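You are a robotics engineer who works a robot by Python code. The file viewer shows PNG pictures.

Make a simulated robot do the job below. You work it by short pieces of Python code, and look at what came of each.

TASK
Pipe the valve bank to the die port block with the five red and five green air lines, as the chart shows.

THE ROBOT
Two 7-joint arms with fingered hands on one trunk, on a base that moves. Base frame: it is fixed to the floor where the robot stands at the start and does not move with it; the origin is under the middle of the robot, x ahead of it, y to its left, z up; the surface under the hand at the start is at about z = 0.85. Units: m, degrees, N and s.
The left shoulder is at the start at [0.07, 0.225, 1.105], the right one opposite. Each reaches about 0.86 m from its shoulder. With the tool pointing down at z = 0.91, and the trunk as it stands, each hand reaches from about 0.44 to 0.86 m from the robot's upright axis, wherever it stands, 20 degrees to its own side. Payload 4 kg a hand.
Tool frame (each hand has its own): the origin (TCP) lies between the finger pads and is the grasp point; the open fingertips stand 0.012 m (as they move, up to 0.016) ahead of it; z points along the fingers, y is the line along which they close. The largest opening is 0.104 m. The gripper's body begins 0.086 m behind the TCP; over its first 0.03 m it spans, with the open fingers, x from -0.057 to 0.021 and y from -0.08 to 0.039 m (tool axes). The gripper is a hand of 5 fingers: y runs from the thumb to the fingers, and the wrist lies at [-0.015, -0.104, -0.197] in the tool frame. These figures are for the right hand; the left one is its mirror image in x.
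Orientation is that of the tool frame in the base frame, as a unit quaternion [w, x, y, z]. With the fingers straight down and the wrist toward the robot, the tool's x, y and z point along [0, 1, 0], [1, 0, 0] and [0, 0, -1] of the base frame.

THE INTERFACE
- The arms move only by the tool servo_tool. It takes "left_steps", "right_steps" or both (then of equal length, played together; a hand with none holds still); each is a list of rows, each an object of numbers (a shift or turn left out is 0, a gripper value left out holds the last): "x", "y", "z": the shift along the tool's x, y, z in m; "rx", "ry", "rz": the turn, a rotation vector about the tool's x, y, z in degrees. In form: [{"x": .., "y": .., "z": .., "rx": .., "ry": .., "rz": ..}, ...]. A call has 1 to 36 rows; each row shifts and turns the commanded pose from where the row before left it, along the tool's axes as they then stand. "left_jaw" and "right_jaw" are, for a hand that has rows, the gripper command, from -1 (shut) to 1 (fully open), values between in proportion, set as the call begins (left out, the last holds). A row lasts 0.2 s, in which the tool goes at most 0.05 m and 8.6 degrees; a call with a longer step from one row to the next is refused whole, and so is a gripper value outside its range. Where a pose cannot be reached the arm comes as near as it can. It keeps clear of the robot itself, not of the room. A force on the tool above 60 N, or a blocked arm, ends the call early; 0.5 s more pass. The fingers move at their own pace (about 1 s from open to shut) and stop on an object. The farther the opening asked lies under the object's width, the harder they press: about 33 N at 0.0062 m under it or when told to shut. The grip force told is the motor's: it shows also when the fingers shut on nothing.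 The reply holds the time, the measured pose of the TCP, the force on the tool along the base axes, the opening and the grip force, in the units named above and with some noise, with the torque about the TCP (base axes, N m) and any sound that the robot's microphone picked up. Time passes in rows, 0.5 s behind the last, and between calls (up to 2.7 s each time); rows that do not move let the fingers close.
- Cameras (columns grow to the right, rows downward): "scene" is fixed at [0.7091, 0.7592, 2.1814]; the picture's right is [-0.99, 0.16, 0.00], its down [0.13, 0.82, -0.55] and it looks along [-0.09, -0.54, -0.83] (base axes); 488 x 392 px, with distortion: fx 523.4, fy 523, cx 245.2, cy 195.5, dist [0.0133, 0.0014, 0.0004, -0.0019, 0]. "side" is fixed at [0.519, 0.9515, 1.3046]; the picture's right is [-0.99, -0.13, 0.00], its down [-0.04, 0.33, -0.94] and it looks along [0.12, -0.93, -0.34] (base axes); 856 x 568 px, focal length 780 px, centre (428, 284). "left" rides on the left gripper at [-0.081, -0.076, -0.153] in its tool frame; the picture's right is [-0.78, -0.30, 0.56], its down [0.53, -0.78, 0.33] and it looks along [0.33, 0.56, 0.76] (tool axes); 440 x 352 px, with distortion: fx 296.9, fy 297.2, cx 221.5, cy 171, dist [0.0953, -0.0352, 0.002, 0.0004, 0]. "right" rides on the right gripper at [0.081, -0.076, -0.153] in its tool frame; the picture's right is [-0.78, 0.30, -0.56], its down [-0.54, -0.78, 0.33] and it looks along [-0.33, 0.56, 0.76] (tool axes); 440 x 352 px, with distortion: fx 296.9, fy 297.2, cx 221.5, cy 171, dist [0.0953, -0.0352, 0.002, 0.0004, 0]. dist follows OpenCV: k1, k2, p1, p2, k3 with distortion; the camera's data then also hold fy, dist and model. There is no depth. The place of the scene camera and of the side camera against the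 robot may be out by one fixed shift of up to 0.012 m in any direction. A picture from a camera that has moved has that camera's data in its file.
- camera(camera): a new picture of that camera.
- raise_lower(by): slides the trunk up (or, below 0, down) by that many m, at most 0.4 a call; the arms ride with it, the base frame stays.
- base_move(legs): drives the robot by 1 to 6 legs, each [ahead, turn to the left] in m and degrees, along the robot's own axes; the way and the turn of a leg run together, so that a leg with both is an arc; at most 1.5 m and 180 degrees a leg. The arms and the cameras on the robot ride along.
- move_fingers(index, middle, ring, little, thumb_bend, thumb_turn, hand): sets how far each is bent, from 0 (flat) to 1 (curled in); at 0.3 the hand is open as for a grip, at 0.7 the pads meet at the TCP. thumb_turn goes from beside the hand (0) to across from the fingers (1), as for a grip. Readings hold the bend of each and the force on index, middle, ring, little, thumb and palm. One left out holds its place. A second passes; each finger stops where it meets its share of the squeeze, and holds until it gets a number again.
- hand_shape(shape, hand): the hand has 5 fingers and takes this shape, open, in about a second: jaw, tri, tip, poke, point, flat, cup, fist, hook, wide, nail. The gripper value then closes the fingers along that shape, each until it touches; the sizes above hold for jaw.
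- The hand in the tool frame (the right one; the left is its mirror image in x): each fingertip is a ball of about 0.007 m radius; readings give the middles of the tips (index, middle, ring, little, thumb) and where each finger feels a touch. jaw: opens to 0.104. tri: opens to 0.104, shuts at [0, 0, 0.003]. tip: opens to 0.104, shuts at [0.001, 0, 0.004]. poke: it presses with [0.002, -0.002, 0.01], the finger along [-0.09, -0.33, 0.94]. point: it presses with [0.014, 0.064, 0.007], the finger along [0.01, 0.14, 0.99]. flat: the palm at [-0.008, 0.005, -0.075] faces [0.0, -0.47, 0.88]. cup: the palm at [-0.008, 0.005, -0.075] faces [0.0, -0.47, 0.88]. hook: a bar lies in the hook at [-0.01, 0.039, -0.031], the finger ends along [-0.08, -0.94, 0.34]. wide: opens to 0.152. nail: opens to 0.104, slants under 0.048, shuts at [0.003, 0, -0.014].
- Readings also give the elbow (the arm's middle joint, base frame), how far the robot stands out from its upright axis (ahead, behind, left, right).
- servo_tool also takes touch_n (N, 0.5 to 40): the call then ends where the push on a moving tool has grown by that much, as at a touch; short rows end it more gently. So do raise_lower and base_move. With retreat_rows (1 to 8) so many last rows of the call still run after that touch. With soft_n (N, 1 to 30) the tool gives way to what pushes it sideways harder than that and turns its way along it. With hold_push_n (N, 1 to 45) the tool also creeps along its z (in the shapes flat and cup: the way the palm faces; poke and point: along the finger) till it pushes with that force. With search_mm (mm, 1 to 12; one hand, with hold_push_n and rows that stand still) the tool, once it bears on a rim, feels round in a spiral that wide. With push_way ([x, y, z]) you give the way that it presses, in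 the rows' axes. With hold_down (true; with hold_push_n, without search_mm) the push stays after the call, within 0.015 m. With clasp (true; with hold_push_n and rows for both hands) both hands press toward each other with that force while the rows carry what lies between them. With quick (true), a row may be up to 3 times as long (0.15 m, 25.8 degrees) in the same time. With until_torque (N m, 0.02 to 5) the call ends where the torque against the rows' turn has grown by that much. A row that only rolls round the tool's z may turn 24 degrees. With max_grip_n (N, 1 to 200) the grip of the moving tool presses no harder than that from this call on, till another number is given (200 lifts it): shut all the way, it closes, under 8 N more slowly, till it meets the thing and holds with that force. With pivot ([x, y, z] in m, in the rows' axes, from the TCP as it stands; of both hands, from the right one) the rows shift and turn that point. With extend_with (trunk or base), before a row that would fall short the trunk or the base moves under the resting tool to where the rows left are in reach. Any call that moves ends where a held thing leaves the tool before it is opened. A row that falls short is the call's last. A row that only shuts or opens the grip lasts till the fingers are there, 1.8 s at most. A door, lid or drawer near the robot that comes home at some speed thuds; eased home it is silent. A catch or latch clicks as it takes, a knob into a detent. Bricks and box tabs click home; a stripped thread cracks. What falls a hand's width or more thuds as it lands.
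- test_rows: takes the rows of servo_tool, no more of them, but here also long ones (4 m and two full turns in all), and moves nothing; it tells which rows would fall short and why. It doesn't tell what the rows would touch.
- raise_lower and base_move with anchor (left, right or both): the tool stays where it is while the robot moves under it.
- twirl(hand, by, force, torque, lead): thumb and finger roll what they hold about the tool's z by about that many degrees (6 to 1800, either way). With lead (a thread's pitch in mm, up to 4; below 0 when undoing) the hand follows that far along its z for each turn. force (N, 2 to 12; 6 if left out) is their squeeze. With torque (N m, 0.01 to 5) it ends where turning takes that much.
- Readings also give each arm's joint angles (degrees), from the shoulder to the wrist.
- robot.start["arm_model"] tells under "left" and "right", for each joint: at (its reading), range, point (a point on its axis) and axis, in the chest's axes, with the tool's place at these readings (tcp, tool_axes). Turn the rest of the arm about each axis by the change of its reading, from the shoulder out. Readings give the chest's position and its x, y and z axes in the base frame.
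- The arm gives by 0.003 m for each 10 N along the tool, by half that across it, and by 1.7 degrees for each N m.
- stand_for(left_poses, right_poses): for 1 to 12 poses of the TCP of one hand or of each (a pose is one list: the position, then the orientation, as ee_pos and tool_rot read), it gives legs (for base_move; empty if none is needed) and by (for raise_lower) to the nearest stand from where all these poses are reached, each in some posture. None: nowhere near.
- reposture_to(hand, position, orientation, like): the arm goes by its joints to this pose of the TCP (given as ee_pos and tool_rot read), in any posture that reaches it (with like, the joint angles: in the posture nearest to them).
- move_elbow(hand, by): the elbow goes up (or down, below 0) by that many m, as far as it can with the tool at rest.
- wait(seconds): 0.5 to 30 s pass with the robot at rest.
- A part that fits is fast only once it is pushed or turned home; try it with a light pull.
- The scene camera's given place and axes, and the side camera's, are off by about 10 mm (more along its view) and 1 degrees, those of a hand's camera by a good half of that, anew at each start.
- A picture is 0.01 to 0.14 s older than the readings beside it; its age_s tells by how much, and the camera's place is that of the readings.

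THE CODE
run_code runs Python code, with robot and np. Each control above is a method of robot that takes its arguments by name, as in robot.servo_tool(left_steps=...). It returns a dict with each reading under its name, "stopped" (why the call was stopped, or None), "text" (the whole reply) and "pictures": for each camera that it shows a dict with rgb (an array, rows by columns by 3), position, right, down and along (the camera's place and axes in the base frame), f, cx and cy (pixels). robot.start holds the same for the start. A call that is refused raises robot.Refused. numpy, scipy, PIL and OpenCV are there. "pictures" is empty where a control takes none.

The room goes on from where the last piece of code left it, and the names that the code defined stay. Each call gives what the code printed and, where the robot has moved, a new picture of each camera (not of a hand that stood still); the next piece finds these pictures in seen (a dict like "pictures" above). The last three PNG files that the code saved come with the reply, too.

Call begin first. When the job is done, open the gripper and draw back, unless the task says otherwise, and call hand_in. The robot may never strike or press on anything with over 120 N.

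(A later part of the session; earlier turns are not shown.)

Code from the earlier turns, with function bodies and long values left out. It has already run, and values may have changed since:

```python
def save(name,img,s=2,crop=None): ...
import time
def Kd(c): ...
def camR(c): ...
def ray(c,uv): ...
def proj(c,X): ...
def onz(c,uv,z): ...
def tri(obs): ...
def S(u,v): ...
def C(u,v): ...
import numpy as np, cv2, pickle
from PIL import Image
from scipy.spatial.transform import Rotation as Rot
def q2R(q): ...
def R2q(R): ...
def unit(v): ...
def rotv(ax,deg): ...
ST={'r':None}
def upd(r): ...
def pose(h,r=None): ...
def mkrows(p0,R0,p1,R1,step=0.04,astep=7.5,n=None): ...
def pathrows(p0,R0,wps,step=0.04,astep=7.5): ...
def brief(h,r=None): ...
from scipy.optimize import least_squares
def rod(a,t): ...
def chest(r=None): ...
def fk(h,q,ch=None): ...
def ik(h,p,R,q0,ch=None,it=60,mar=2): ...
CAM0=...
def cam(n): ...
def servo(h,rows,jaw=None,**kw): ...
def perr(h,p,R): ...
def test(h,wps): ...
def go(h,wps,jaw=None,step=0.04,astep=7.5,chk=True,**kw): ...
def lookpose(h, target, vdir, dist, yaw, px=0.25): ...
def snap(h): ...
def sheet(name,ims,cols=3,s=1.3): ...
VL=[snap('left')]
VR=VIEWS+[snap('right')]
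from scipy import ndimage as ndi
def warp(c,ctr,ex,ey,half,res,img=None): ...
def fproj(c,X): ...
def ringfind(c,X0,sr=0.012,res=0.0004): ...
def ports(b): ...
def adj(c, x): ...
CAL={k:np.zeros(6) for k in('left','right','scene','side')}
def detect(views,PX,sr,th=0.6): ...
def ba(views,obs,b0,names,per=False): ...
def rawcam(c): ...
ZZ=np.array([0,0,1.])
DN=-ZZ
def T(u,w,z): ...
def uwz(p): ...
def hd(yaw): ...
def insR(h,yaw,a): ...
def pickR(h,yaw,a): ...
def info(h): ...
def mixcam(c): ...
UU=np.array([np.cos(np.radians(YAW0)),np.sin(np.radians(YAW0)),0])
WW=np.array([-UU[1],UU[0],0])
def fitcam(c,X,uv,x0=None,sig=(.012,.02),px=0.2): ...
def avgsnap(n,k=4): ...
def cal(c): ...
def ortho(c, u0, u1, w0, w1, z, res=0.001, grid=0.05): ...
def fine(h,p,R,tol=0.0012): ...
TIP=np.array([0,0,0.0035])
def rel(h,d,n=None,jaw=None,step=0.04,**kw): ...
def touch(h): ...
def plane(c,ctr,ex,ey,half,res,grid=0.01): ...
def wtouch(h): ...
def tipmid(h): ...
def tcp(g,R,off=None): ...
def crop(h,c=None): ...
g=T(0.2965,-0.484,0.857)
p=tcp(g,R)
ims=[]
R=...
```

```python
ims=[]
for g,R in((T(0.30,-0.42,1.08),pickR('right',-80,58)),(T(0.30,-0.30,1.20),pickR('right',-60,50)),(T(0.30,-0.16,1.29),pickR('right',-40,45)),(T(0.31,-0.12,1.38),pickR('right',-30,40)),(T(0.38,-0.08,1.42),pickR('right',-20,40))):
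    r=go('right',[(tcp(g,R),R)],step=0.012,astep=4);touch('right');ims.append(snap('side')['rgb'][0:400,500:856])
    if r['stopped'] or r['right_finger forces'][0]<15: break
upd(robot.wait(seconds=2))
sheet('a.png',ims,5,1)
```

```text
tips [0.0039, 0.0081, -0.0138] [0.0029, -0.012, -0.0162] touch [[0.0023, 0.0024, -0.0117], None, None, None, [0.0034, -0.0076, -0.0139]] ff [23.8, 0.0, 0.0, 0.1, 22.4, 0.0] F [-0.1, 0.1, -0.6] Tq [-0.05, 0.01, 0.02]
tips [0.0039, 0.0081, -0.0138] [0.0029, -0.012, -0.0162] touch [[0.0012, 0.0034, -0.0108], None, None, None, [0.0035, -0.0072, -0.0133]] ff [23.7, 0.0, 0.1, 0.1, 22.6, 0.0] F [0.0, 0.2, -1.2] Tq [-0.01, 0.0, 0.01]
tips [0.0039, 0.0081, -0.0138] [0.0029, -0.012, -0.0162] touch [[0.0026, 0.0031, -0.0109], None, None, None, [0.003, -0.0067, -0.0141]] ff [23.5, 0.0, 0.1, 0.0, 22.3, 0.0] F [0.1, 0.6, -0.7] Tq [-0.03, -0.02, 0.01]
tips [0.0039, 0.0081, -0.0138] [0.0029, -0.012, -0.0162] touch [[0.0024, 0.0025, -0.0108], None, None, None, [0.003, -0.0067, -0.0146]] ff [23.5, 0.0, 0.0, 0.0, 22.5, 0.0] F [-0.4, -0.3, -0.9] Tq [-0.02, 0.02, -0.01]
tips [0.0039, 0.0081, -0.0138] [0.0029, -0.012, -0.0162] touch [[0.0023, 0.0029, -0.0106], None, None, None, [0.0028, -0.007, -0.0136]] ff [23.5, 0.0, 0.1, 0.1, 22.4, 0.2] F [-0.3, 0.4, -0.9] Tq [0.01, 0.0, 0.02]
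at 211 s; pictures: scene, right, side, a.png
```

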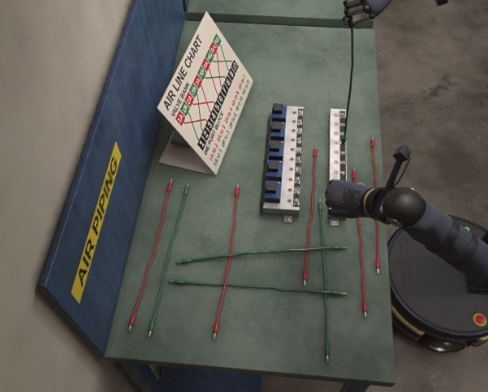

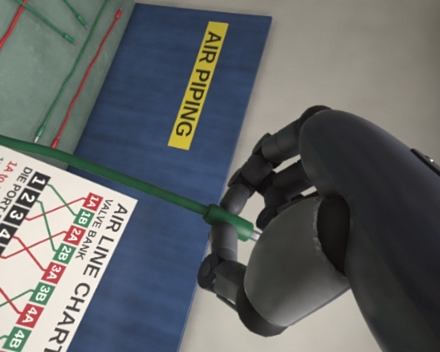

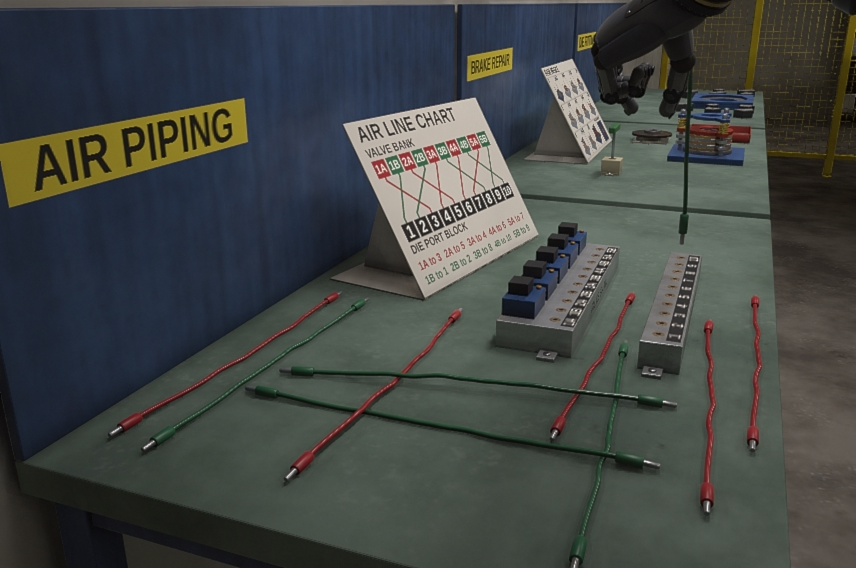

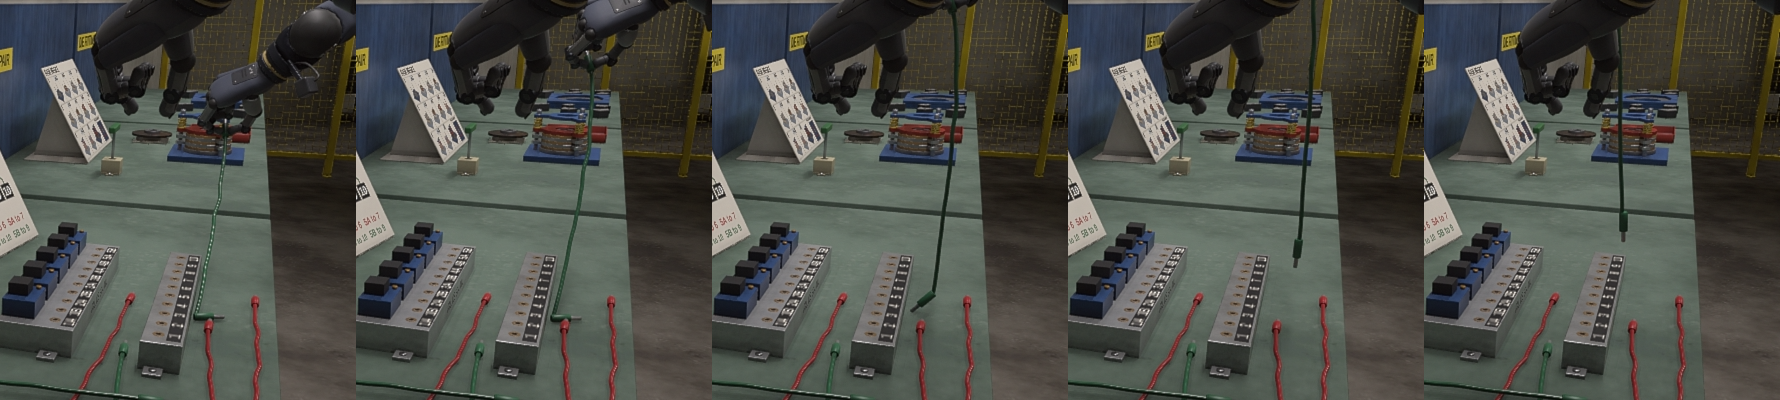

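```python
lib6=r'''
SL,SR,TL,TR=0.028,0.006,0.015,0.0025
def colscore(img,col):
    f=img.astype(np.float32);R_,G_,B_=f[...,0],f[...,1],f[...,2];s=R_+G_+B_+15
    if col=='g': return np.clip(((G_-R_)/s-0.085)/0.12,0,1)*(G_>B_+2)
    return np.clip(((R_-G_)/s-0.03)/0.25,0,1)*np.clip(1.6-3*(G_-B_)/np.maximum(R_-B_,1),0,1)
def cylpoly(c,a,b,r,n=20):
    d=unit(b-a);e1=unit(np.cross(d,[0.3,0.5,0.81] if abs(d@np.array([0.3,0.5,0.81]))<0.9 else [1,0,0]));e2=np.cross(d,e1)
    t=np.linspace(0,2*np.pi,n,endpoint=False);ring=r*(np.cos(t)[:,None]*e1+np.sin(t)[:,None]*e2)
    uv=fproj(c,np.vstack([a+ring,b+ring]));idx=cv2.convexHull(uv.astype(np.float32),returnPoints=False).ravel();return uv[idx]
def polysd(P_,pts):
    e=np.roll(P_,-1,0)-P_;n=np.stack([e[:,1],-e[:,0]],1);n/=np.linalg.norm(n,axis=1,keepdims=True)+1e-12
    if ((P_.mean(0)-P_)*n).sum()>0: n=-n
    return (pts@n.T-(P_*n).sum(1)).max(1)
def show(cs,g,s,size=420,half=0.045,extra=None):
    out=[]
    for c in cs:
        uv=fproj(c,g);hp=half*c['f']/np.linalg.norm(g-c['position']);k=size/(2*hp)
        M=np.array([[k,0,size/2-k*uv[0]],[0,k,size/2-k*uv[1]]]);im=cv2.warpAffine(c['rgb'],M,(size,size),flags=cv2.INTER_CUBIC)
        im=np.clip(im*min(2.0,110/max(im.mean(),1)),0,255).astype(np.uint8)
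        if s is not None:
          for a,b,r in((g-s*SL/2,g+s*SL/2,SR),(g+s*SL/2,g+s*(SL/2+TL),TR)):
            P_=cylpoly(c,a,b,r)@M[:,:2].T+M[:,2];cv2.polylines(im,[np.round(P_*16).astype(np.int32)],True,(255,255,0),1,cv2.LINE_AA,4)
        for X in (extra if extra is not None else []):
            q=fproj(c,X)@M[:,:2].T+M[:,2];cv2.drawMarker(im,tuple(np.round(q).astype(int)),(0,255,255),cv2.MARKER_CROSS,8,1)
        out.append(im)
    return np.hstack(out)
def fitsleeve(cs,g0,s0,col,sg=0.02,sa=30,zfix=None,masks=None,hose=True,stages=(3.0,1.5,0.7),wts=None):
    g0=np.array(g0,float);s0=unit(s0);e1=unit(np.cross(s0,[0,0,1.] if abs(s0[2])<0.9 else UU));e2=np.cross(s0,e1)
    x=np.zeros(7)
    def gs(x): return g0+x[:3]*1e-3,unit(s0+e1*x[3]*0.02+e2*x[4]*0.02),unit(s0+e1*(x[3]+x[5])*0.02+e2*(x[4]+x[6])*0.02)
    for sig in stages:
        D=[]
        g,s,_=gs(x)
        for i,c in enumerate(cs):
            sc_=colscore(c['rgb'],col);H,W_=sc_.shape
            ppm=c['f']/np.linalg.norm(g-c['position'])*1e-3
            bl=sig*ppm if sig>0.8 else 0
            if bl>0: sc_=ndi.gaussian_filter(sc_,bl)
            uv=fproj(c,g);hp=int(30*ppm)+3
            yy,xx=np.mgrid[max(0,int(uv[1])-hp):min(H,int(uv[1])+hp+1),max(0,int(uv[0])-hp):min(W_,int(uv[0])+hp+1)]
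            pts=np.stack([xx.ravel(),yy.ravel()],1).astype(float)
            if len(pts)==0: continue
            m=polysd(cylpoly(c,g-s*SL/2,g+s*SL/2,SR),pts)<(2*sig+1.5)*ppm+1
            if masks is not None and masks[i] is not None: m&=~masks[i][yy.ravel(),xx.ravel()]
            if m.sum()<5: continue
            D.append((c,pts[m],sc_[yy.ravel()[m],xx.ravel()[m]],np.hypot(bl,0.6),ppm,1 if wts is None else wts[i]))
        def f(x):
            g,s,hs=gs(x);res=[]
            for c,pts,val,w,ppm,wt in D:
                m=1/(1+np.exp(np.clip(1.7*polysd(cylpoly(c,g-s*SL/2,g+s*SL/2,SR),pts)/w,-30,30)))
                if hose:
                    a=g-s*SL/2;mh=1/(1+np.exp(np.clip(1.7*polysd(cylpoly(c,a+hs*0.002,a-hs*0.03,0.003),pts)/w,-30,30)));m=np.maximum(m,mh)
                res.append(wt*(m-val)/0.25)
            pr=[x[:3]*1e-3/sg,x[3:5]*0.02/np.radians(sa),x[5:7]*0.02/0.5]
            if zfix is not None: pr.append(np.array([(g[2]-zfix)/0.00003,s[2]/0.002]))
            return np.concatenate(res+pr)
        so=least_squares(f,x,loss='soft_l1',f_scale=1.5,diff_step=None,max_nfev=40);x=so.x
    g,s,_=gs(x);return g,s,float(np.sqrt(np.mean(so.fun**2))*0.25)
'''
open('lib6.py','w').write(lib6); exec(lib6)
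d=cal(snap('side'));s=cal(snap('scene'))
g,_=tri([(d,(683,224)),(s,(344,139))]);print(uwz(g),_)
for i in range(3):
    upd(robot.wait(seconds=0.5));d=cal(snap('side'));s=cal(snap('scene'))
    g1,s1,e=fitsleeve([d,s],g,DN,'g');print(uwz(g1),uwz(s1),e)
Image.fromarray(show([d,s],g1,s1)).save('a.png')
```

```text
[ 0.3325 -0.0715  0.9976] [0.0011, 0.0011]
[ 0.3326 -0.0569  1.0102] [ 0.0488 -0.9663 -0.2526] 0.3007993293776862
[ 0.332  -0.0478  1.0126] [ 0.0517 -0.9698 -0.2384] 0.30308427425586326
[ 0.332  -0.048   1.0125] [ 0.0452 -0.9679 -0.2473] 0.2940049362777875
at 212 s; pictures: scene, side, a.png
```

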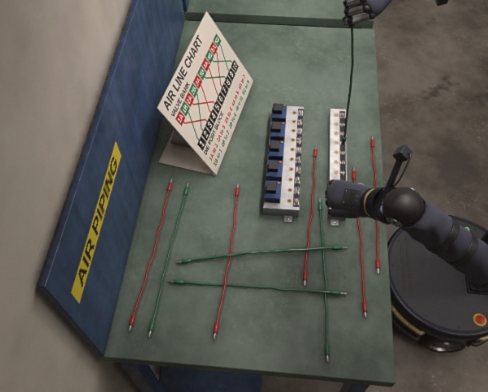

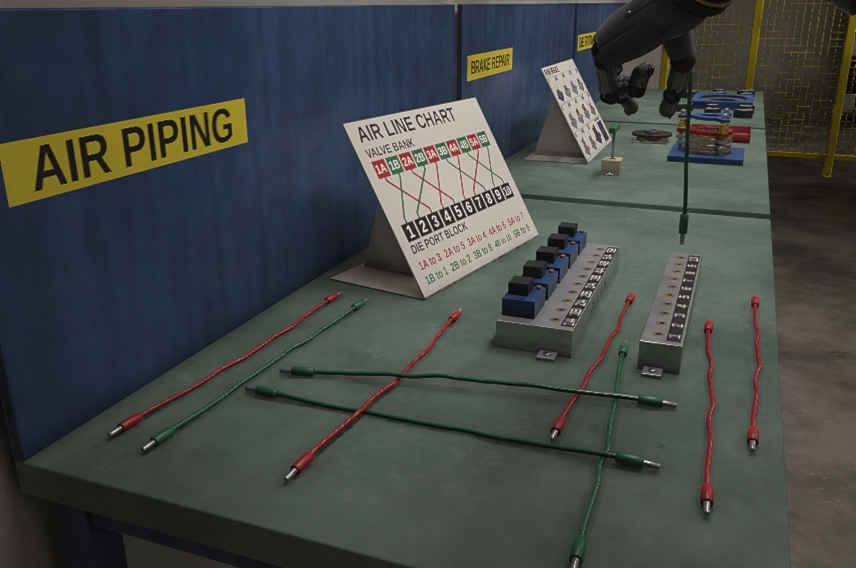

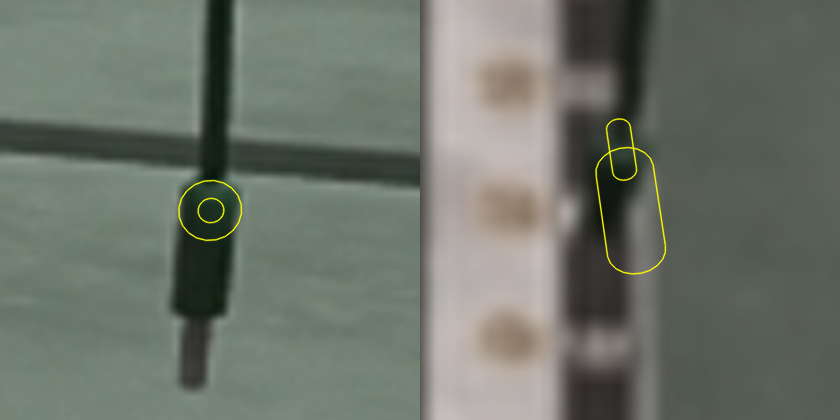

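```python
print(d['rgb'][220:228,680:688].reshape(-1,3).mean(0),d['rgb'][220:228,670:676].reshape(-1,3).mean(0),d['rgb'][236:241,682:684].reshape(-1,3).mean(0))
g=T(0.3325,-0.0715,0.9976);yawL=-40;R=insR('left',yawL,42)
p=g-R@TIP-0.05*hd(yawL)
go('left',[(T(0.30,0.12,1.08),R),(p,R)],jaw=-0.45);fine('left',p,R);info('left')
c=cal(snap('left'));d=cal(snap('side'));s=cal(snap('scene'))
Image.fromarray(show([c,d,s],g,DN,500)).save('a.png')
```

```text
[24.3594 35.5938 25.5156] [ 96.6667 108.6875  97.9792] [48.2 48.7 45.1]
left uwz [ 0.2956 -0.0359  0.9982] q [14.2, 12.6, -54.1, 115.6, -28.6, -88.4, 116.3] elb [-0.0277  0.2312  1.0343] F [-0.6, 0.0, 0.5] w 0.0265 ff [0.1, 0.0, 0.0, 0.0, 0.1, 0.1] chest [-0.1917 -0.0465  1.346 ]
at 216 s; pictures: scene, left, side, a.png
```

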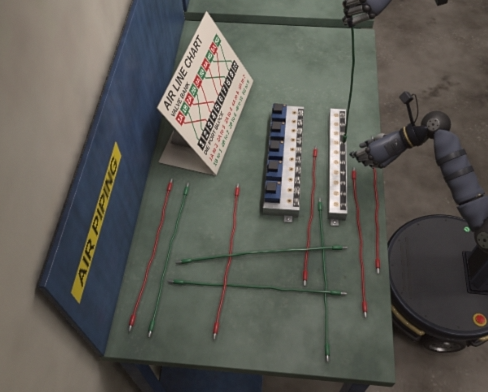

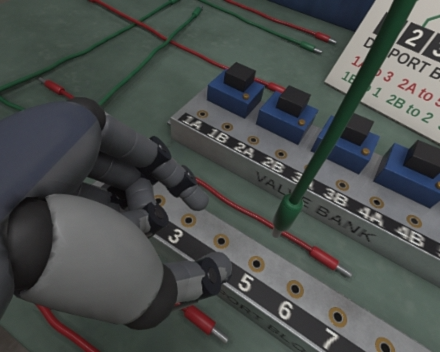

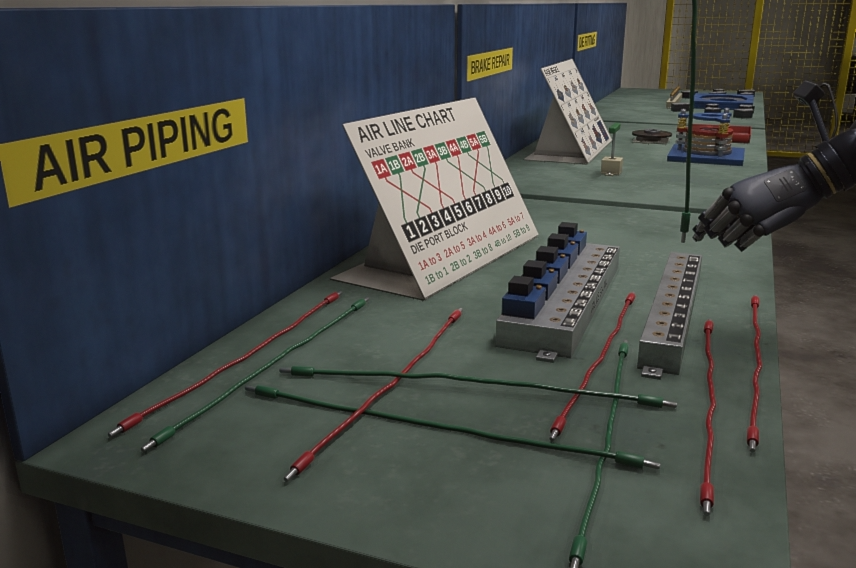

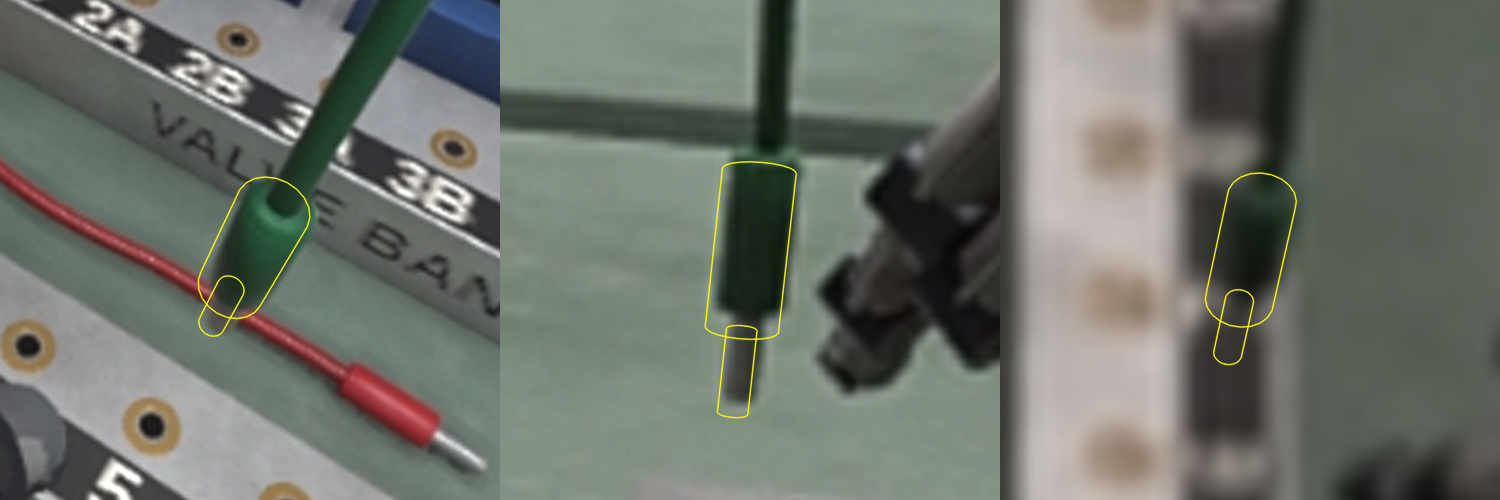

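```python
lib7=r'''
def feats(c,col):
    key='F'+col
    if key not in c:
        f=c['rgb'].astype(np.float32);R_,G_,B_=[ndi.gaussian_filter(f[...,i],0.7) for i in range(3)]
        if col=='g': ch=np.clip((np.log((G_+4)/(R_+4))-0.17)/0.2,0,1)*np.clip((G_-B_+1)/4,0,1);L=f[...,0]
        else: ch=np.clip((np.log((R_+4)/(G_+4))-0.25)/0.35,0,1)*np.clip(2.0-4*(G_-B_)/np.maximum(R_-B_,1),0,1);L=f[...,1]
        c[key]=(ch,np.sqrt(L+10),np.sqrt(f.mean(-1)+10))
    return c[key]
def samp(im,p): return ndi.map_coordinates(im,[p[...,1],p[...,0]],order=1,mode='nearest')
def contour(P_,ds=1.0):
    e=np.roll(P_,-1,0)-P_;l=np.linalg.norm(e,axis=1);cum=np.r_[0,np.cumsum(l)];t=np.arange(0,cum[-1],ds);i=np.searchsorted(cum,t,'right')-1
    n=np.stack([e[:,1],-e[:,0]],1)/(l[:,None]+1e-12)
    if ((P_.mean(0)-P_)*n).sum()>0: n=-n
    return P_[i]+e[i]*((t-cum[i])/l[i])[:,None],n[i]
def parts(c,g,s): return cylpoly(c,g-s*SL/2,g+s*SL/2,SR),cylpoly(c,g+s*SL/2,g+s*(SL/2+TL),TR),cylpoly(c,g-s*(SL/2-0.002),g-s*(SL/2+0.02),0.0033)
def coarse(cs,g,s,col,rng=(0.012,0.012,0.012),st=0.0015,ax=None):
    ax=np.array([UU,WW,ZZ]) if ax is None else ax
    G=np.stack(np.meshgrid(*[np.arange(-r,r+1e-9,st) if r>0 else [0.] for r in rng],indexing='ij'),-1).reshape(-1,3)@ax
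    tot=np.zeros(len(G))
    for c in cs:
        ch,L,Y=feats(c,col);A,Bs,Hs=parts(c,g,s);ppm=c['f']/np.linalg.norm(g-c['position'])*1e-3
        pts,n=contour(A,max(1.0,ppm*1.3));k=(polysd(Bs,pts)>0.5)&(polysd(Hs,pts)>0.5);pts,n=pts[k],n[k]
        u0=fproj(c,g);U1=fproj(c,g+G);sc_=(np.linalg.norm(g-c['position'])/np.linalg.norm(g+G-c['position'],axis=1))[:,None,None]
        Q=U1[:,None]+(pts-u0)[None]*sc_;d=max(1.2,1.5*ppm)
        ci,co=samp(ch,Q-n*d),samp(ch,Q+n*d);li,lo=samp(L,Q-n*d),samp(L,Q+n*d)
        tot+=((ci-co)+0.5*np.clip((lo-li)/2.5,-0.3,1)*(0.3+ci)).mean(1)*c.get('wt',1)
    i=tot.argmax();return g+G[i],float(tot[i]/len(cs))
def edgefit(cs,g0,s0,col,sg=0.01,sa=15,zfix=None,ks=(2.5,2.0,1.5,1.2),occ=None,stem=True,ret=False,extra=None):
    g0=np.array(g0,float);s0=unit(s0);e1=unit(np.cross(s0,[0,0,1.] if abs(s0[2])<0.9 else UU));e2=np.cross(s0,e1)
    def gs(x): return g0+x[:3]*1e-3,unit(s0+e1*x[3]*0.02+e2*x[4]*0.02)
    x=np.zeros(5+len(cs))
    for k in ks:
        g,s=gs(x);D=[]
        for ci,c in enumerate(cs):
            ch,L,Y=feats(c,col);A,Bs,Hs=parts(c,g,s);ppm=c['f']/np.linalg.norm(g-c['position'])*1e-3;kp=max(1.3,k*ppm);off=np.arange(-kp,kp+1e-6,0.1)
            H,W_=ch.shape
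            for part,P_ in enumerate((A,Bs) if stem else (A,)):
                pts,n=contour(P_)
                kk=((polysd(Bs,pts)>1)&(polysd(Hs,pts)>0.8)) if part==0 else polysd(A,pts)>1.5
                kk&=(pts[:,0]>2)&(pts[:,0]<W_-3)&(pts[:,1]>2)&(pts[:,1]<H-3)
                for X,r in (occ or []):
                    if np.linalg.norm(X-c['position'])<np.linalg.norm(g-c['position'])+0.004: kk&=np.linalg.norm(pts-fproj(c,X),axis=1)>r*1e3*ppm+0.5
                pts,n=pts[kk],n[kk]
                if len(pts)==0: continue
                Q=pts[:,None]+off[None,:,None]*n[:,None];N=n[:,None]
                if part==0:
                    inn=samp(ch,Q-N*1.5);gr=np.maximum(samp(L,Q+N*0.8)-samp(L,Q-N*0.8),0)*(0.15+0.85*inn)+1.0*np.maximum(samp(ch,Q-N*0.9)-samp(ch,Q+N*0.9),0)
                else: gr=np.abs(samp(Y,Q+N*0.7)-samp(Y,Q-N*0.7))*0.7
                j=(gr*np.exp(-0.3*(off/kp)**2)).argmax(1);ii=np.arange(len(j));v=gr[ii,j];ok=(v>0.3)&(j>0)&(j<len(off)-1)
                if ok.any(): D.append((ci,part,Q[ii,j][ok],np.minimum(v[ok],1.5)/1.5*c.get('wt',1)))
        def f(x):
            g,s=gs(x);res=[]
            for ci,part,Q,w in D:
                P_=cylpoly(cs[ci],g-s*SL/2,g+s*SL/2,SR) if part==0 else cylpoly(cs[ci],g+s*SL/2,g+s*(SL/2+TL),TR)
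                res.append((polysd(P_,Q)-(x[5+ci] if part==0 else 0))*w/0.5)
            pr=[x[:3]*1e-3/sg,x[3:5]*0.02/np.radians(sa),x[5:]/0.15]
            if zfix is not None: pr.append(np.array([(g[2]-zfix)/0.0001,s[2]/0.004]))
            if extra is not None: pr.append(np.atleast_1d(extra(g,s)))
            return np.concatenate(res+pr)
        so=least_squares(f,x,loss='soft_l1',f_scale=1.0,max_nfev=25);x=so.x
    g,s=gs(x);nn=[sum(len(d[2]) for d in D if d[0]==i) for i in range(len(cs))]
    q=dict(rms=round(float(np.sqrt(np.mean(so.fun**2))*0.5),2),n=nn,dr=np.round(x[5:],2))
    if ret: q['D']=D
    return g,s,q
'''
open('lib7.py','w').write(lib7); exec(lib7)
for SR,SL,TL in((0.006,0.028,0.015),(0.0055,0.028,0.015),(0.0055,0.030,0.015),(0.0055,0.028,0.016),(0.0055,0.026,0.016)):
    t0=time.time();g1,sc1=coarse([c,d],g,DN,'g');g2,s2,q=edgefit([c,d],g1,DN,'g');print(SR,SL,TL,uwz(g1),sc1,uwz(g2),uwz(s2),q,time.time()-t0)
# lying sleeves, seen close up, for the true sizes
for SR,SL,TL in((0.006,0.028,0.015),(0.0055,0.028,0.015),(0.0055,0.030,0.015),(0.0055,0.028,0.016),(0.0055,0.028,0.014),(0.0055,0.026,0.016)):
    vs=[cal(v) for v in (VL[2],VL[4],VL[5],VL[7],VL[8],VR[9],VR[11])]
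    g3,s3,q=edgefit(vs,T(0.403,-0.129,0.856),hd(-90),'r');print(SR,SL,TL,uwz(g3),uwz(s3),q)
SR,SL,TL=0.0055,0.028,0.015
g2,s2,q=edgefit([c,d],g1,DN,'g');g3,s3,q=edgefit(vs,T(0.403,-0.129,0.856),hd(-90),'r')
Image.fromarray(np.vstack([show([c,d,s],g2,s2,500,0.035),show([vs[1],vs[3],vs[5]],g3,s3,500,0.035)])).save('a.png')
```

```text
0.006 0.028 0.015 [ 0.3325 -0.073   0.9991] 0.844092458486557 [ 0.3315 -0.0725  1.    ] [ 0.0185 -0.0018 -0.9998] {'rms': 0.35, 'n': [80, 61], 'dr': array([-0.55, -0.54])} 0.4261209964752197
0.0055 0.028 0.015 [ 0.331  -0.073   1.0021] 1.0345796644687653 [ 0.3315 -0.0724  1.0001] [ 0.0155  0.006  -0.9999] {'rms': 0.41, 'n': [84, 63], 'dr': array([ 0.09, -0.23])} 0.36571526527404785
0.0055 0.03 0.015 [ 0.331  -0.073   1.0021] 0.9936464130878448 [ 0.3314 -0.0725  0.9999] [ 0.0275  0.0031 -0.9996] {'rms': 0.39, 'n': [83, 60], 'dr': array([ 0.05, -0.22])} 0.37998342514038086
0.0055 0.028 0.016 [ 0.331  -0.073   1.0021] 1.0345796644687653 [ 0.3314 -0.0724  1.0009] [ 0.0261  0.0062 -0.9996] {'rms': 0.44, 'n': [88, 61], 'dr': array([ 0.01, -0.23])} 0.4623401165008545
0.0055 0.026 0.016 [ 0.3325 -0.073   1.0006] 1.0740595161914825 [ 0.3315 -0.0724  1.001 ] [ 0.0121  0.0109 -0.9999] {'rms': 0.44, 'n': [88, 62], 'dr': array([ 0.07, -0.22])} 0.3107917308807373
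0.006 0.028 0.015 [ 0.4029 -0.1249  0.8577] [-0.0059 -0.9958 -0.0915] {'rms': 0.45, 'n': [74, 81, 79, 108, 93, 86, 77], 'dr': array([-0.17, -0.17, -0.1 , -0.2 , -0.18, -0.22, -0.2 ])}
0.0055 0.028 0.015 [ 0.4029 -0.1248  0.8578] [-0.0029 -0.9956 -0.0933] {'rms': 0.46, 'n': [73, 82, 79, 108, 88, 88, 78], 'dr': array([0.1 , 0.12, 0.17, 0.16, 0.17, 0.04, 0.07])}
0.0055 0.03 0.015 [ 0.4028 -0.127   0.8578] [ 0.0018 -0.9958 -0.0918] {'rms': 0.45, 'n': [62, 70, 73, 94, 77, 78, 69], 'dr': array([0.17, 0.18, 0.17, 0.22, 0.18, 0.11, 0.13])}
0.0055 0.028 0.016 [ 0.4029 -0.1246  0.8579] [ 0.0056 -0.994  -0.1091] {'rms': 0.47, 'n': [75, 81, 79, 109, 88, 89, 81], 'dr': array([0.1 , 0.11, 0.16, 0.17, 0.16, 0.05, 0.07])}
0.0055 0.028 0.014 [ 0.4029 -0.1249  0.8578] [ 0.0019 -0.9949 -0.1005] {'rms': 0.46, 'n': [72, 77, 77, 105, 85, 86, 77], 'dr': array([0.1 , 0.11, 0.16, 0.16, 0.16, 0.04, 0.07])}
0.0055 0.026 0.016 [ 0.4028 -0.1251  0.8578] [ 0.0049 -0.9942 -0.1077] {'rms': 0.44, 'n': [73, 78, 76, 105, 83, 88, 76], 'dr': array([0.15, 0.22, 0.23, 0.26, 0.24, 0.15, 0.11])}
at 216 s; pictures: a.png
```

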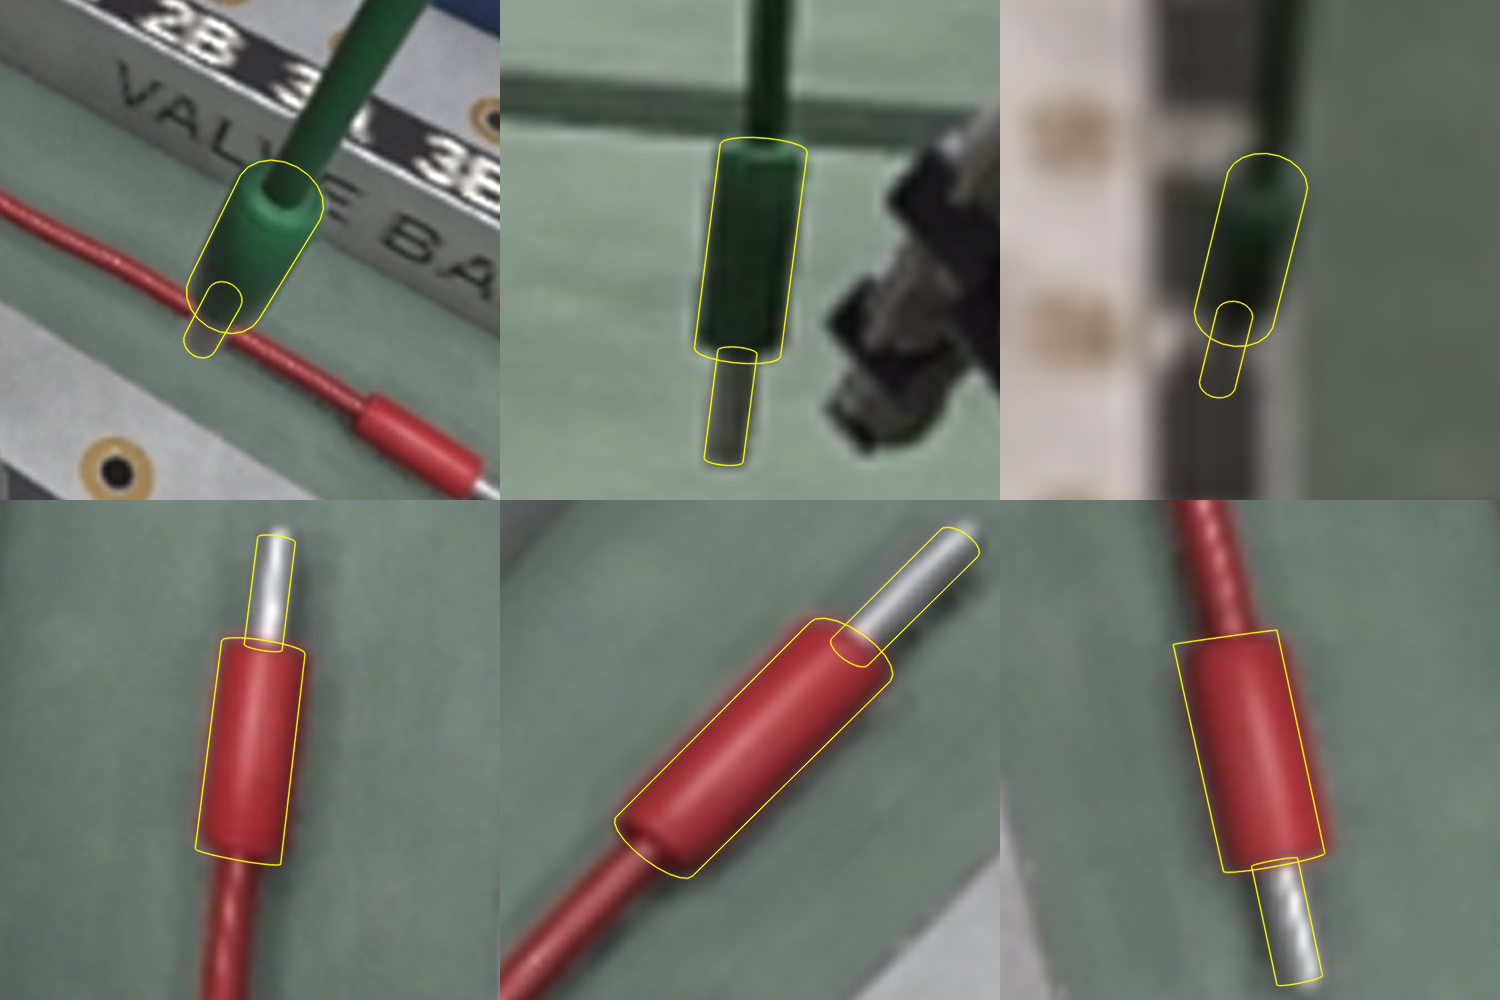

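```python
SR,SL,TL=0.0055,0.028,0.0155
def occl(h):
    p,R=pose(h);t=np.array(ST['r'][h+'_fingertips']);th=t[4]
    return [(p+R@t[0],0.0075),(p+R@th,0.0085),(p+R@(th+[0,-0.006,-0.008]),0.0085),(p+R@(t[0]+[0,0.005,-0.007]),0.0075)]
def intool(h,c,g,s):
    # sleeve in the tool frame, by way of the camera (free of pose noise)
    t0,Rc0=CAM0[h];x=CAL[h];t=t0+Rc0.T@x[:3];Rc=Rot.from_rotvec(x[3:]).as_matrix()@Rc0
    return t+Rc.T@(camR(c)@(g-c['position'])),Rc.T@(camR(c)@s)
def toolfromcam(h,c):
    t0,Rc0=CAM0[h];x=CAL[h];t=t0+Rc0.T@x[:3];Rc=Rot.from_rotvec(x[3:]).as_matrix()@Rc0
    R=camR(c).T@Rc;return c['position']-R@t,R
GP=np.array([0,0,0.0032])
g=g2;R=insR('left',yawL,42)
go('left',[(g-R@GP-0.02*hd(yawL),R)],step=0.012);fine('left',g-R@GP-0.02*hd(yawL),R,0.0008)
go('left',[(g-R@GP,R)],step=0.006,chk=False)
c=cal(snap('left'));d=cal(snap('side'))
g1,sc1=coarse([c,d],g,DN,'g',(0.006,)*3);g2,s2,q=edgefit([c,d],g1,DN,'g',occ=occl('left'));print(uwz(g2),uwz(s2),q);gt,st_=intool('left',c,g2,s2);print(gt,st_);touch('left')
Image.fromarray(show([c,d],g2,s2,600,0.04)).save('a.png')
```

```text
[ 0.3347 -0.0683  0.9997] [ 0.0117  0.0294 -0.9995] {'rms': 0.41, 'n': [78, 37], 'dr': array([-0.03, -0.23])}
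[0.0009 0.0059 0.0012] [0.6774 0.0278 0.7351]
tips [-0.0009, 0.0213, 0.0041] [-0.0006, -0.0223, 0.0026] touch None ff [0.1, 0.0, 0.1, 0.0, 0.0, 0.1] F [0.5, 0.6, -0.1] Tq [0.01, -0.01, 0.03]
at 220 s; pictures: scene, left, side, a.png
```

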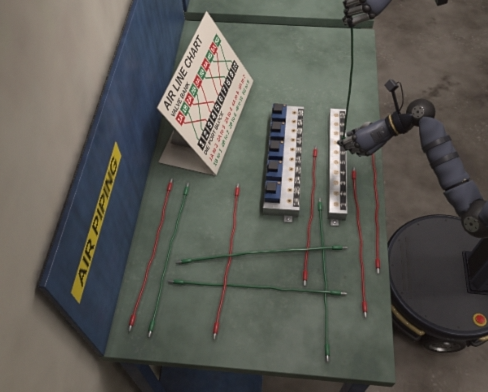

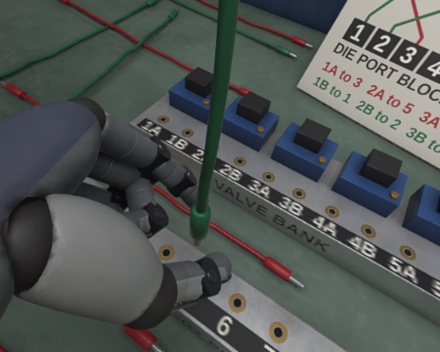

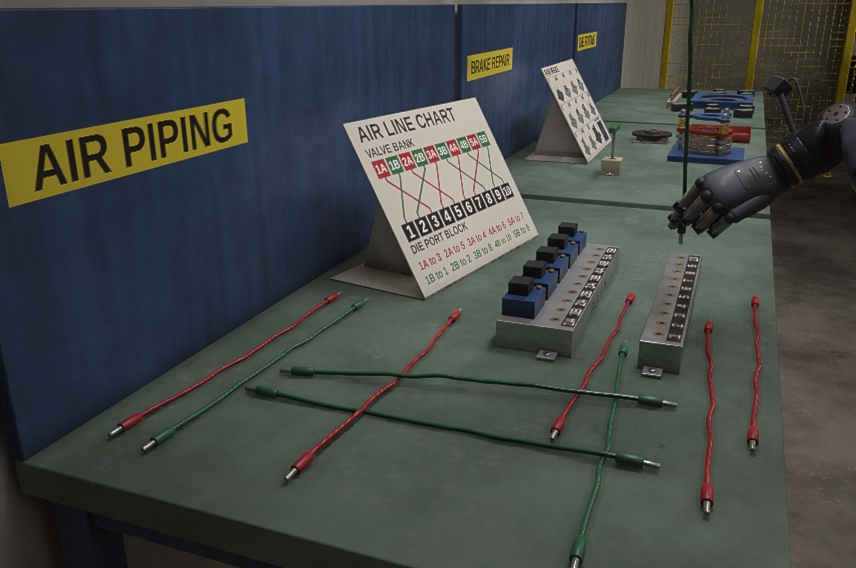

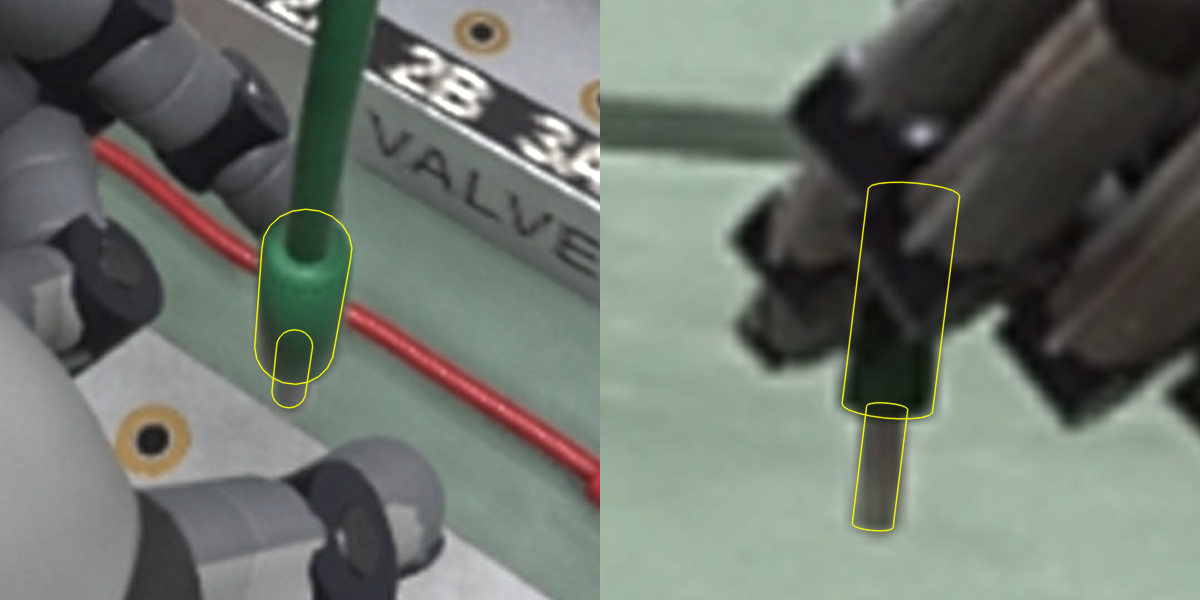

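```python
g=g2
for i in range(8):
    r=upd(robot.wait(seconds=0.5+0.1*(i%3)))
    c=cal(snap('left'));d=cal(snap('side'))
    g1,sc1=coarse([c,d],g,DN,'g',(0.008,0.008,0.0));g2,s2,q=edgefit([c,d],g1,DN,'g',occ=occl('left'));gt,st_=intool('left',c,g2,s2);print(r['time_s'],uwz(g2),uwz(s2),gt,q['rms'],uwz(pose('right')[0]))
```

```text
220.4 [ 0.335  -0.0678  1.    ] [ 0.0197  0.0479 -0.9987] [0.0008 0.0066 0.001 ] 0.43 [ 0.3918 -0.0842  1.4122]
221.0 [ 0.335  -0.0679  1.0001] [ 0.0213  0.0422 -0.9989] [0.0007 0.0066 0.001 ] 0.43 [ 0.3918 -0.0841  1.4121]
221.7 [ 0.3351 -0.0678  1.0001] [ 0.0196  0.0412 -0.999 ] [0.0007 0.0065 0.0009] 0.45 [ 0.3918 -0.0841  1.412 ]
222.2 [ 0.3349 -0.0679  1.    ] [ 0.0237  0.0467 -0.9986] [0.0008 0.0064 0.0009] 0.43 [ 0.3918 -0.0841  1.4121]
222.8 [ 0.335  -0.0678  1.    ] [ 0.0225  0.0542 -0.9983] [0.0008 0.0065 0.0009] 0.45 [ 0.3918 -0.0841  1.412 ]
223.5 [ 0.335  -0.0679  1.    ] [ 0.0212  0.0437 -0.9988] [0.0008 0.0064 0.001 ] 0.42 [ 0.3919 -0.0841  1.412 ]
224.0 [ 0.335  -0.0679  0.9999] [ 0.0206  0.0408 -0.999 ] [0.0008 0.0064 0.001 ] 0.4 [ 0.3919 -0.0841  1.412 ]
224.6 [ 0.335  -0.0679  0.9999] [ 0.0193  0.0376 -0.9991] [0.0008 0.0064 0.001 ] 0.42 [ 0.3918 -0.0841  1.412 ]
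at 225 s; pictures: scene, side
```

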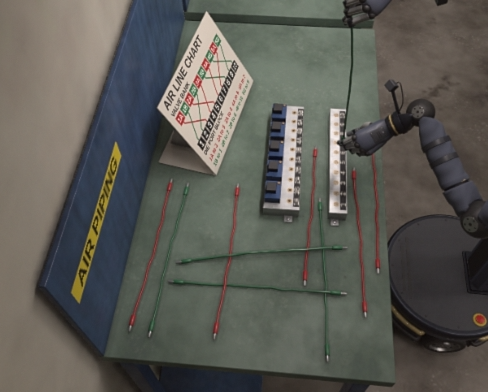

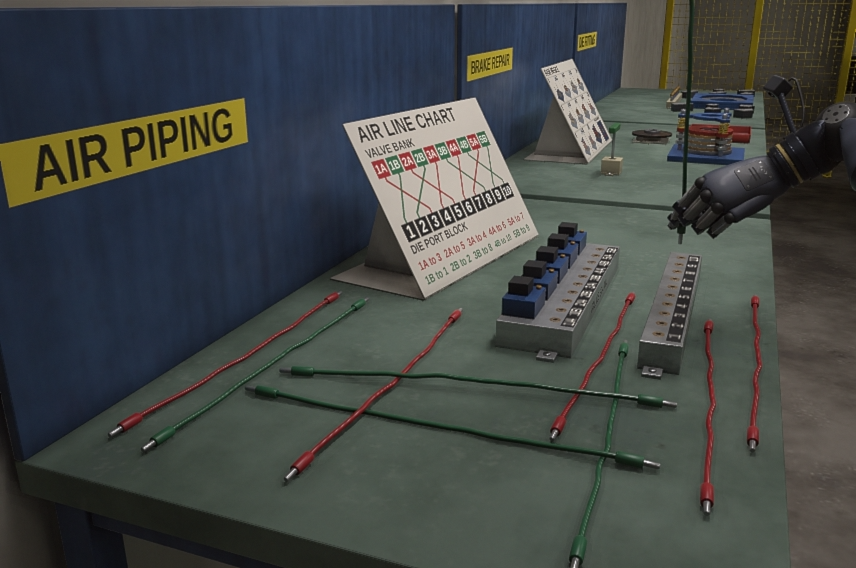

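```python
def tmove(h,d,n=1,**kw): return servo(h,[dict(x=float(d[0]/n),y=float(d[1]/n),z=float(d[2]/n))]*n,**kw)
def meas(h,g,s,col,others=('side',),rng=(0.005,0.005,0.003),**kw):
    cs=[cal(snap(h))]+[cal(snap(o)) for o in others]
    g1,sc1=coarse(cs,g,s,col,rng) if rng else (g,0)
    g2,s2,q=edgefit(cs,g1,s,col,occ=occl(h),**kw);gt,st_=intool(h,cs[0],g2,s2);q['sc']=round(sc1,2)
    print(' sleeve',uwz(g2),uwz(s2),'tool',gt,st_,q);return g2,s2,gt,st_,cs
tmove('left',gt-GP,3)
g2,s2,gt,st_,cs=meas('left',g2,DN,'g')
r=servo('left',[{}]*6,jaw=-1,max_grip_n=5);touch('left')
g2,s2,gt,st_,cs=meas('left',g2,DN,'g');i1=show(cs,g2,s2,450,0.04)
r=servo('left',[{}]*5,jaw=-1,max_grip_n=25);touch('left');print(r['left_finger_force'],r['left_grip_width'])
g2,s2,gt,st_,cs=meas('left',g2,DN,'g');i2=show(cs,g2,s2,450,0.04)
Image.fromarray(np.hstack([i1,i2])).save('a.png')
```

```text
sleeve [ 0.336  -0.0672  0.9957] [-0.0333 -0.0095 -0.9994] tool [0.0038 0.0011 0.0078] [ 0.6844 -0.0313  0.7285] {'rms': 0.43, 'n': [69, 36], 'dr': array([ 0.24, -0.12]), 'sc': 0.72}
tips [-0.0005, 0.0112, 0.0033] [-0.0005, -0.0112, 0.0027] touch [[0.0002, 0.007, 0.0039], None, None, None, [0.0001, -0.0049, 0.0028]] ff [5.2, 0.0, 0.0, 0.0, 5.3, 0.0] F [-0.01, 0.0, 0.01] Tq [-0.01, 0.0, -0.01]
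 sleeve [ 0.3354 -0.067   0.9995] [ 0.0221  0.0388 -0.999 ] tool [0.0015 0.0009 0.0046] [0.6756 0.0414 0.7362] {'rms': 0.34, 'n': [36, 36], 'dr': array([ 0.03, -0.33]), 'sc': 0.56}
tips [-0.0008, 0.0112, 0.0036] [-0.0005, -0.0097, 0.003] touch [[-0.0005, 0.0068, 0.0036], None, None, None, [0.0009, -0.005, 0.0022]] ff [12.5, 0.0, 0.0, 0.0, 12.1, 0.0] F [-0.03, 0.15, -0.14] Tq [0.02, -0.03, 0.02]
11.2 0.0057
 sleeve [ 0.3353 -0.0663  0.9997] [ 0.0106  0.0146 -0.9998] tool [0.0018 0.0014 0.004 ] [0.6712 0.0155 0.7412] {'rms': 0.27, 'n': [29, 36], 'dr': array([ 0.16, -0.31]), 'sc': 0.55}
at 229 s; pictures: scene, left, side, a.png
```

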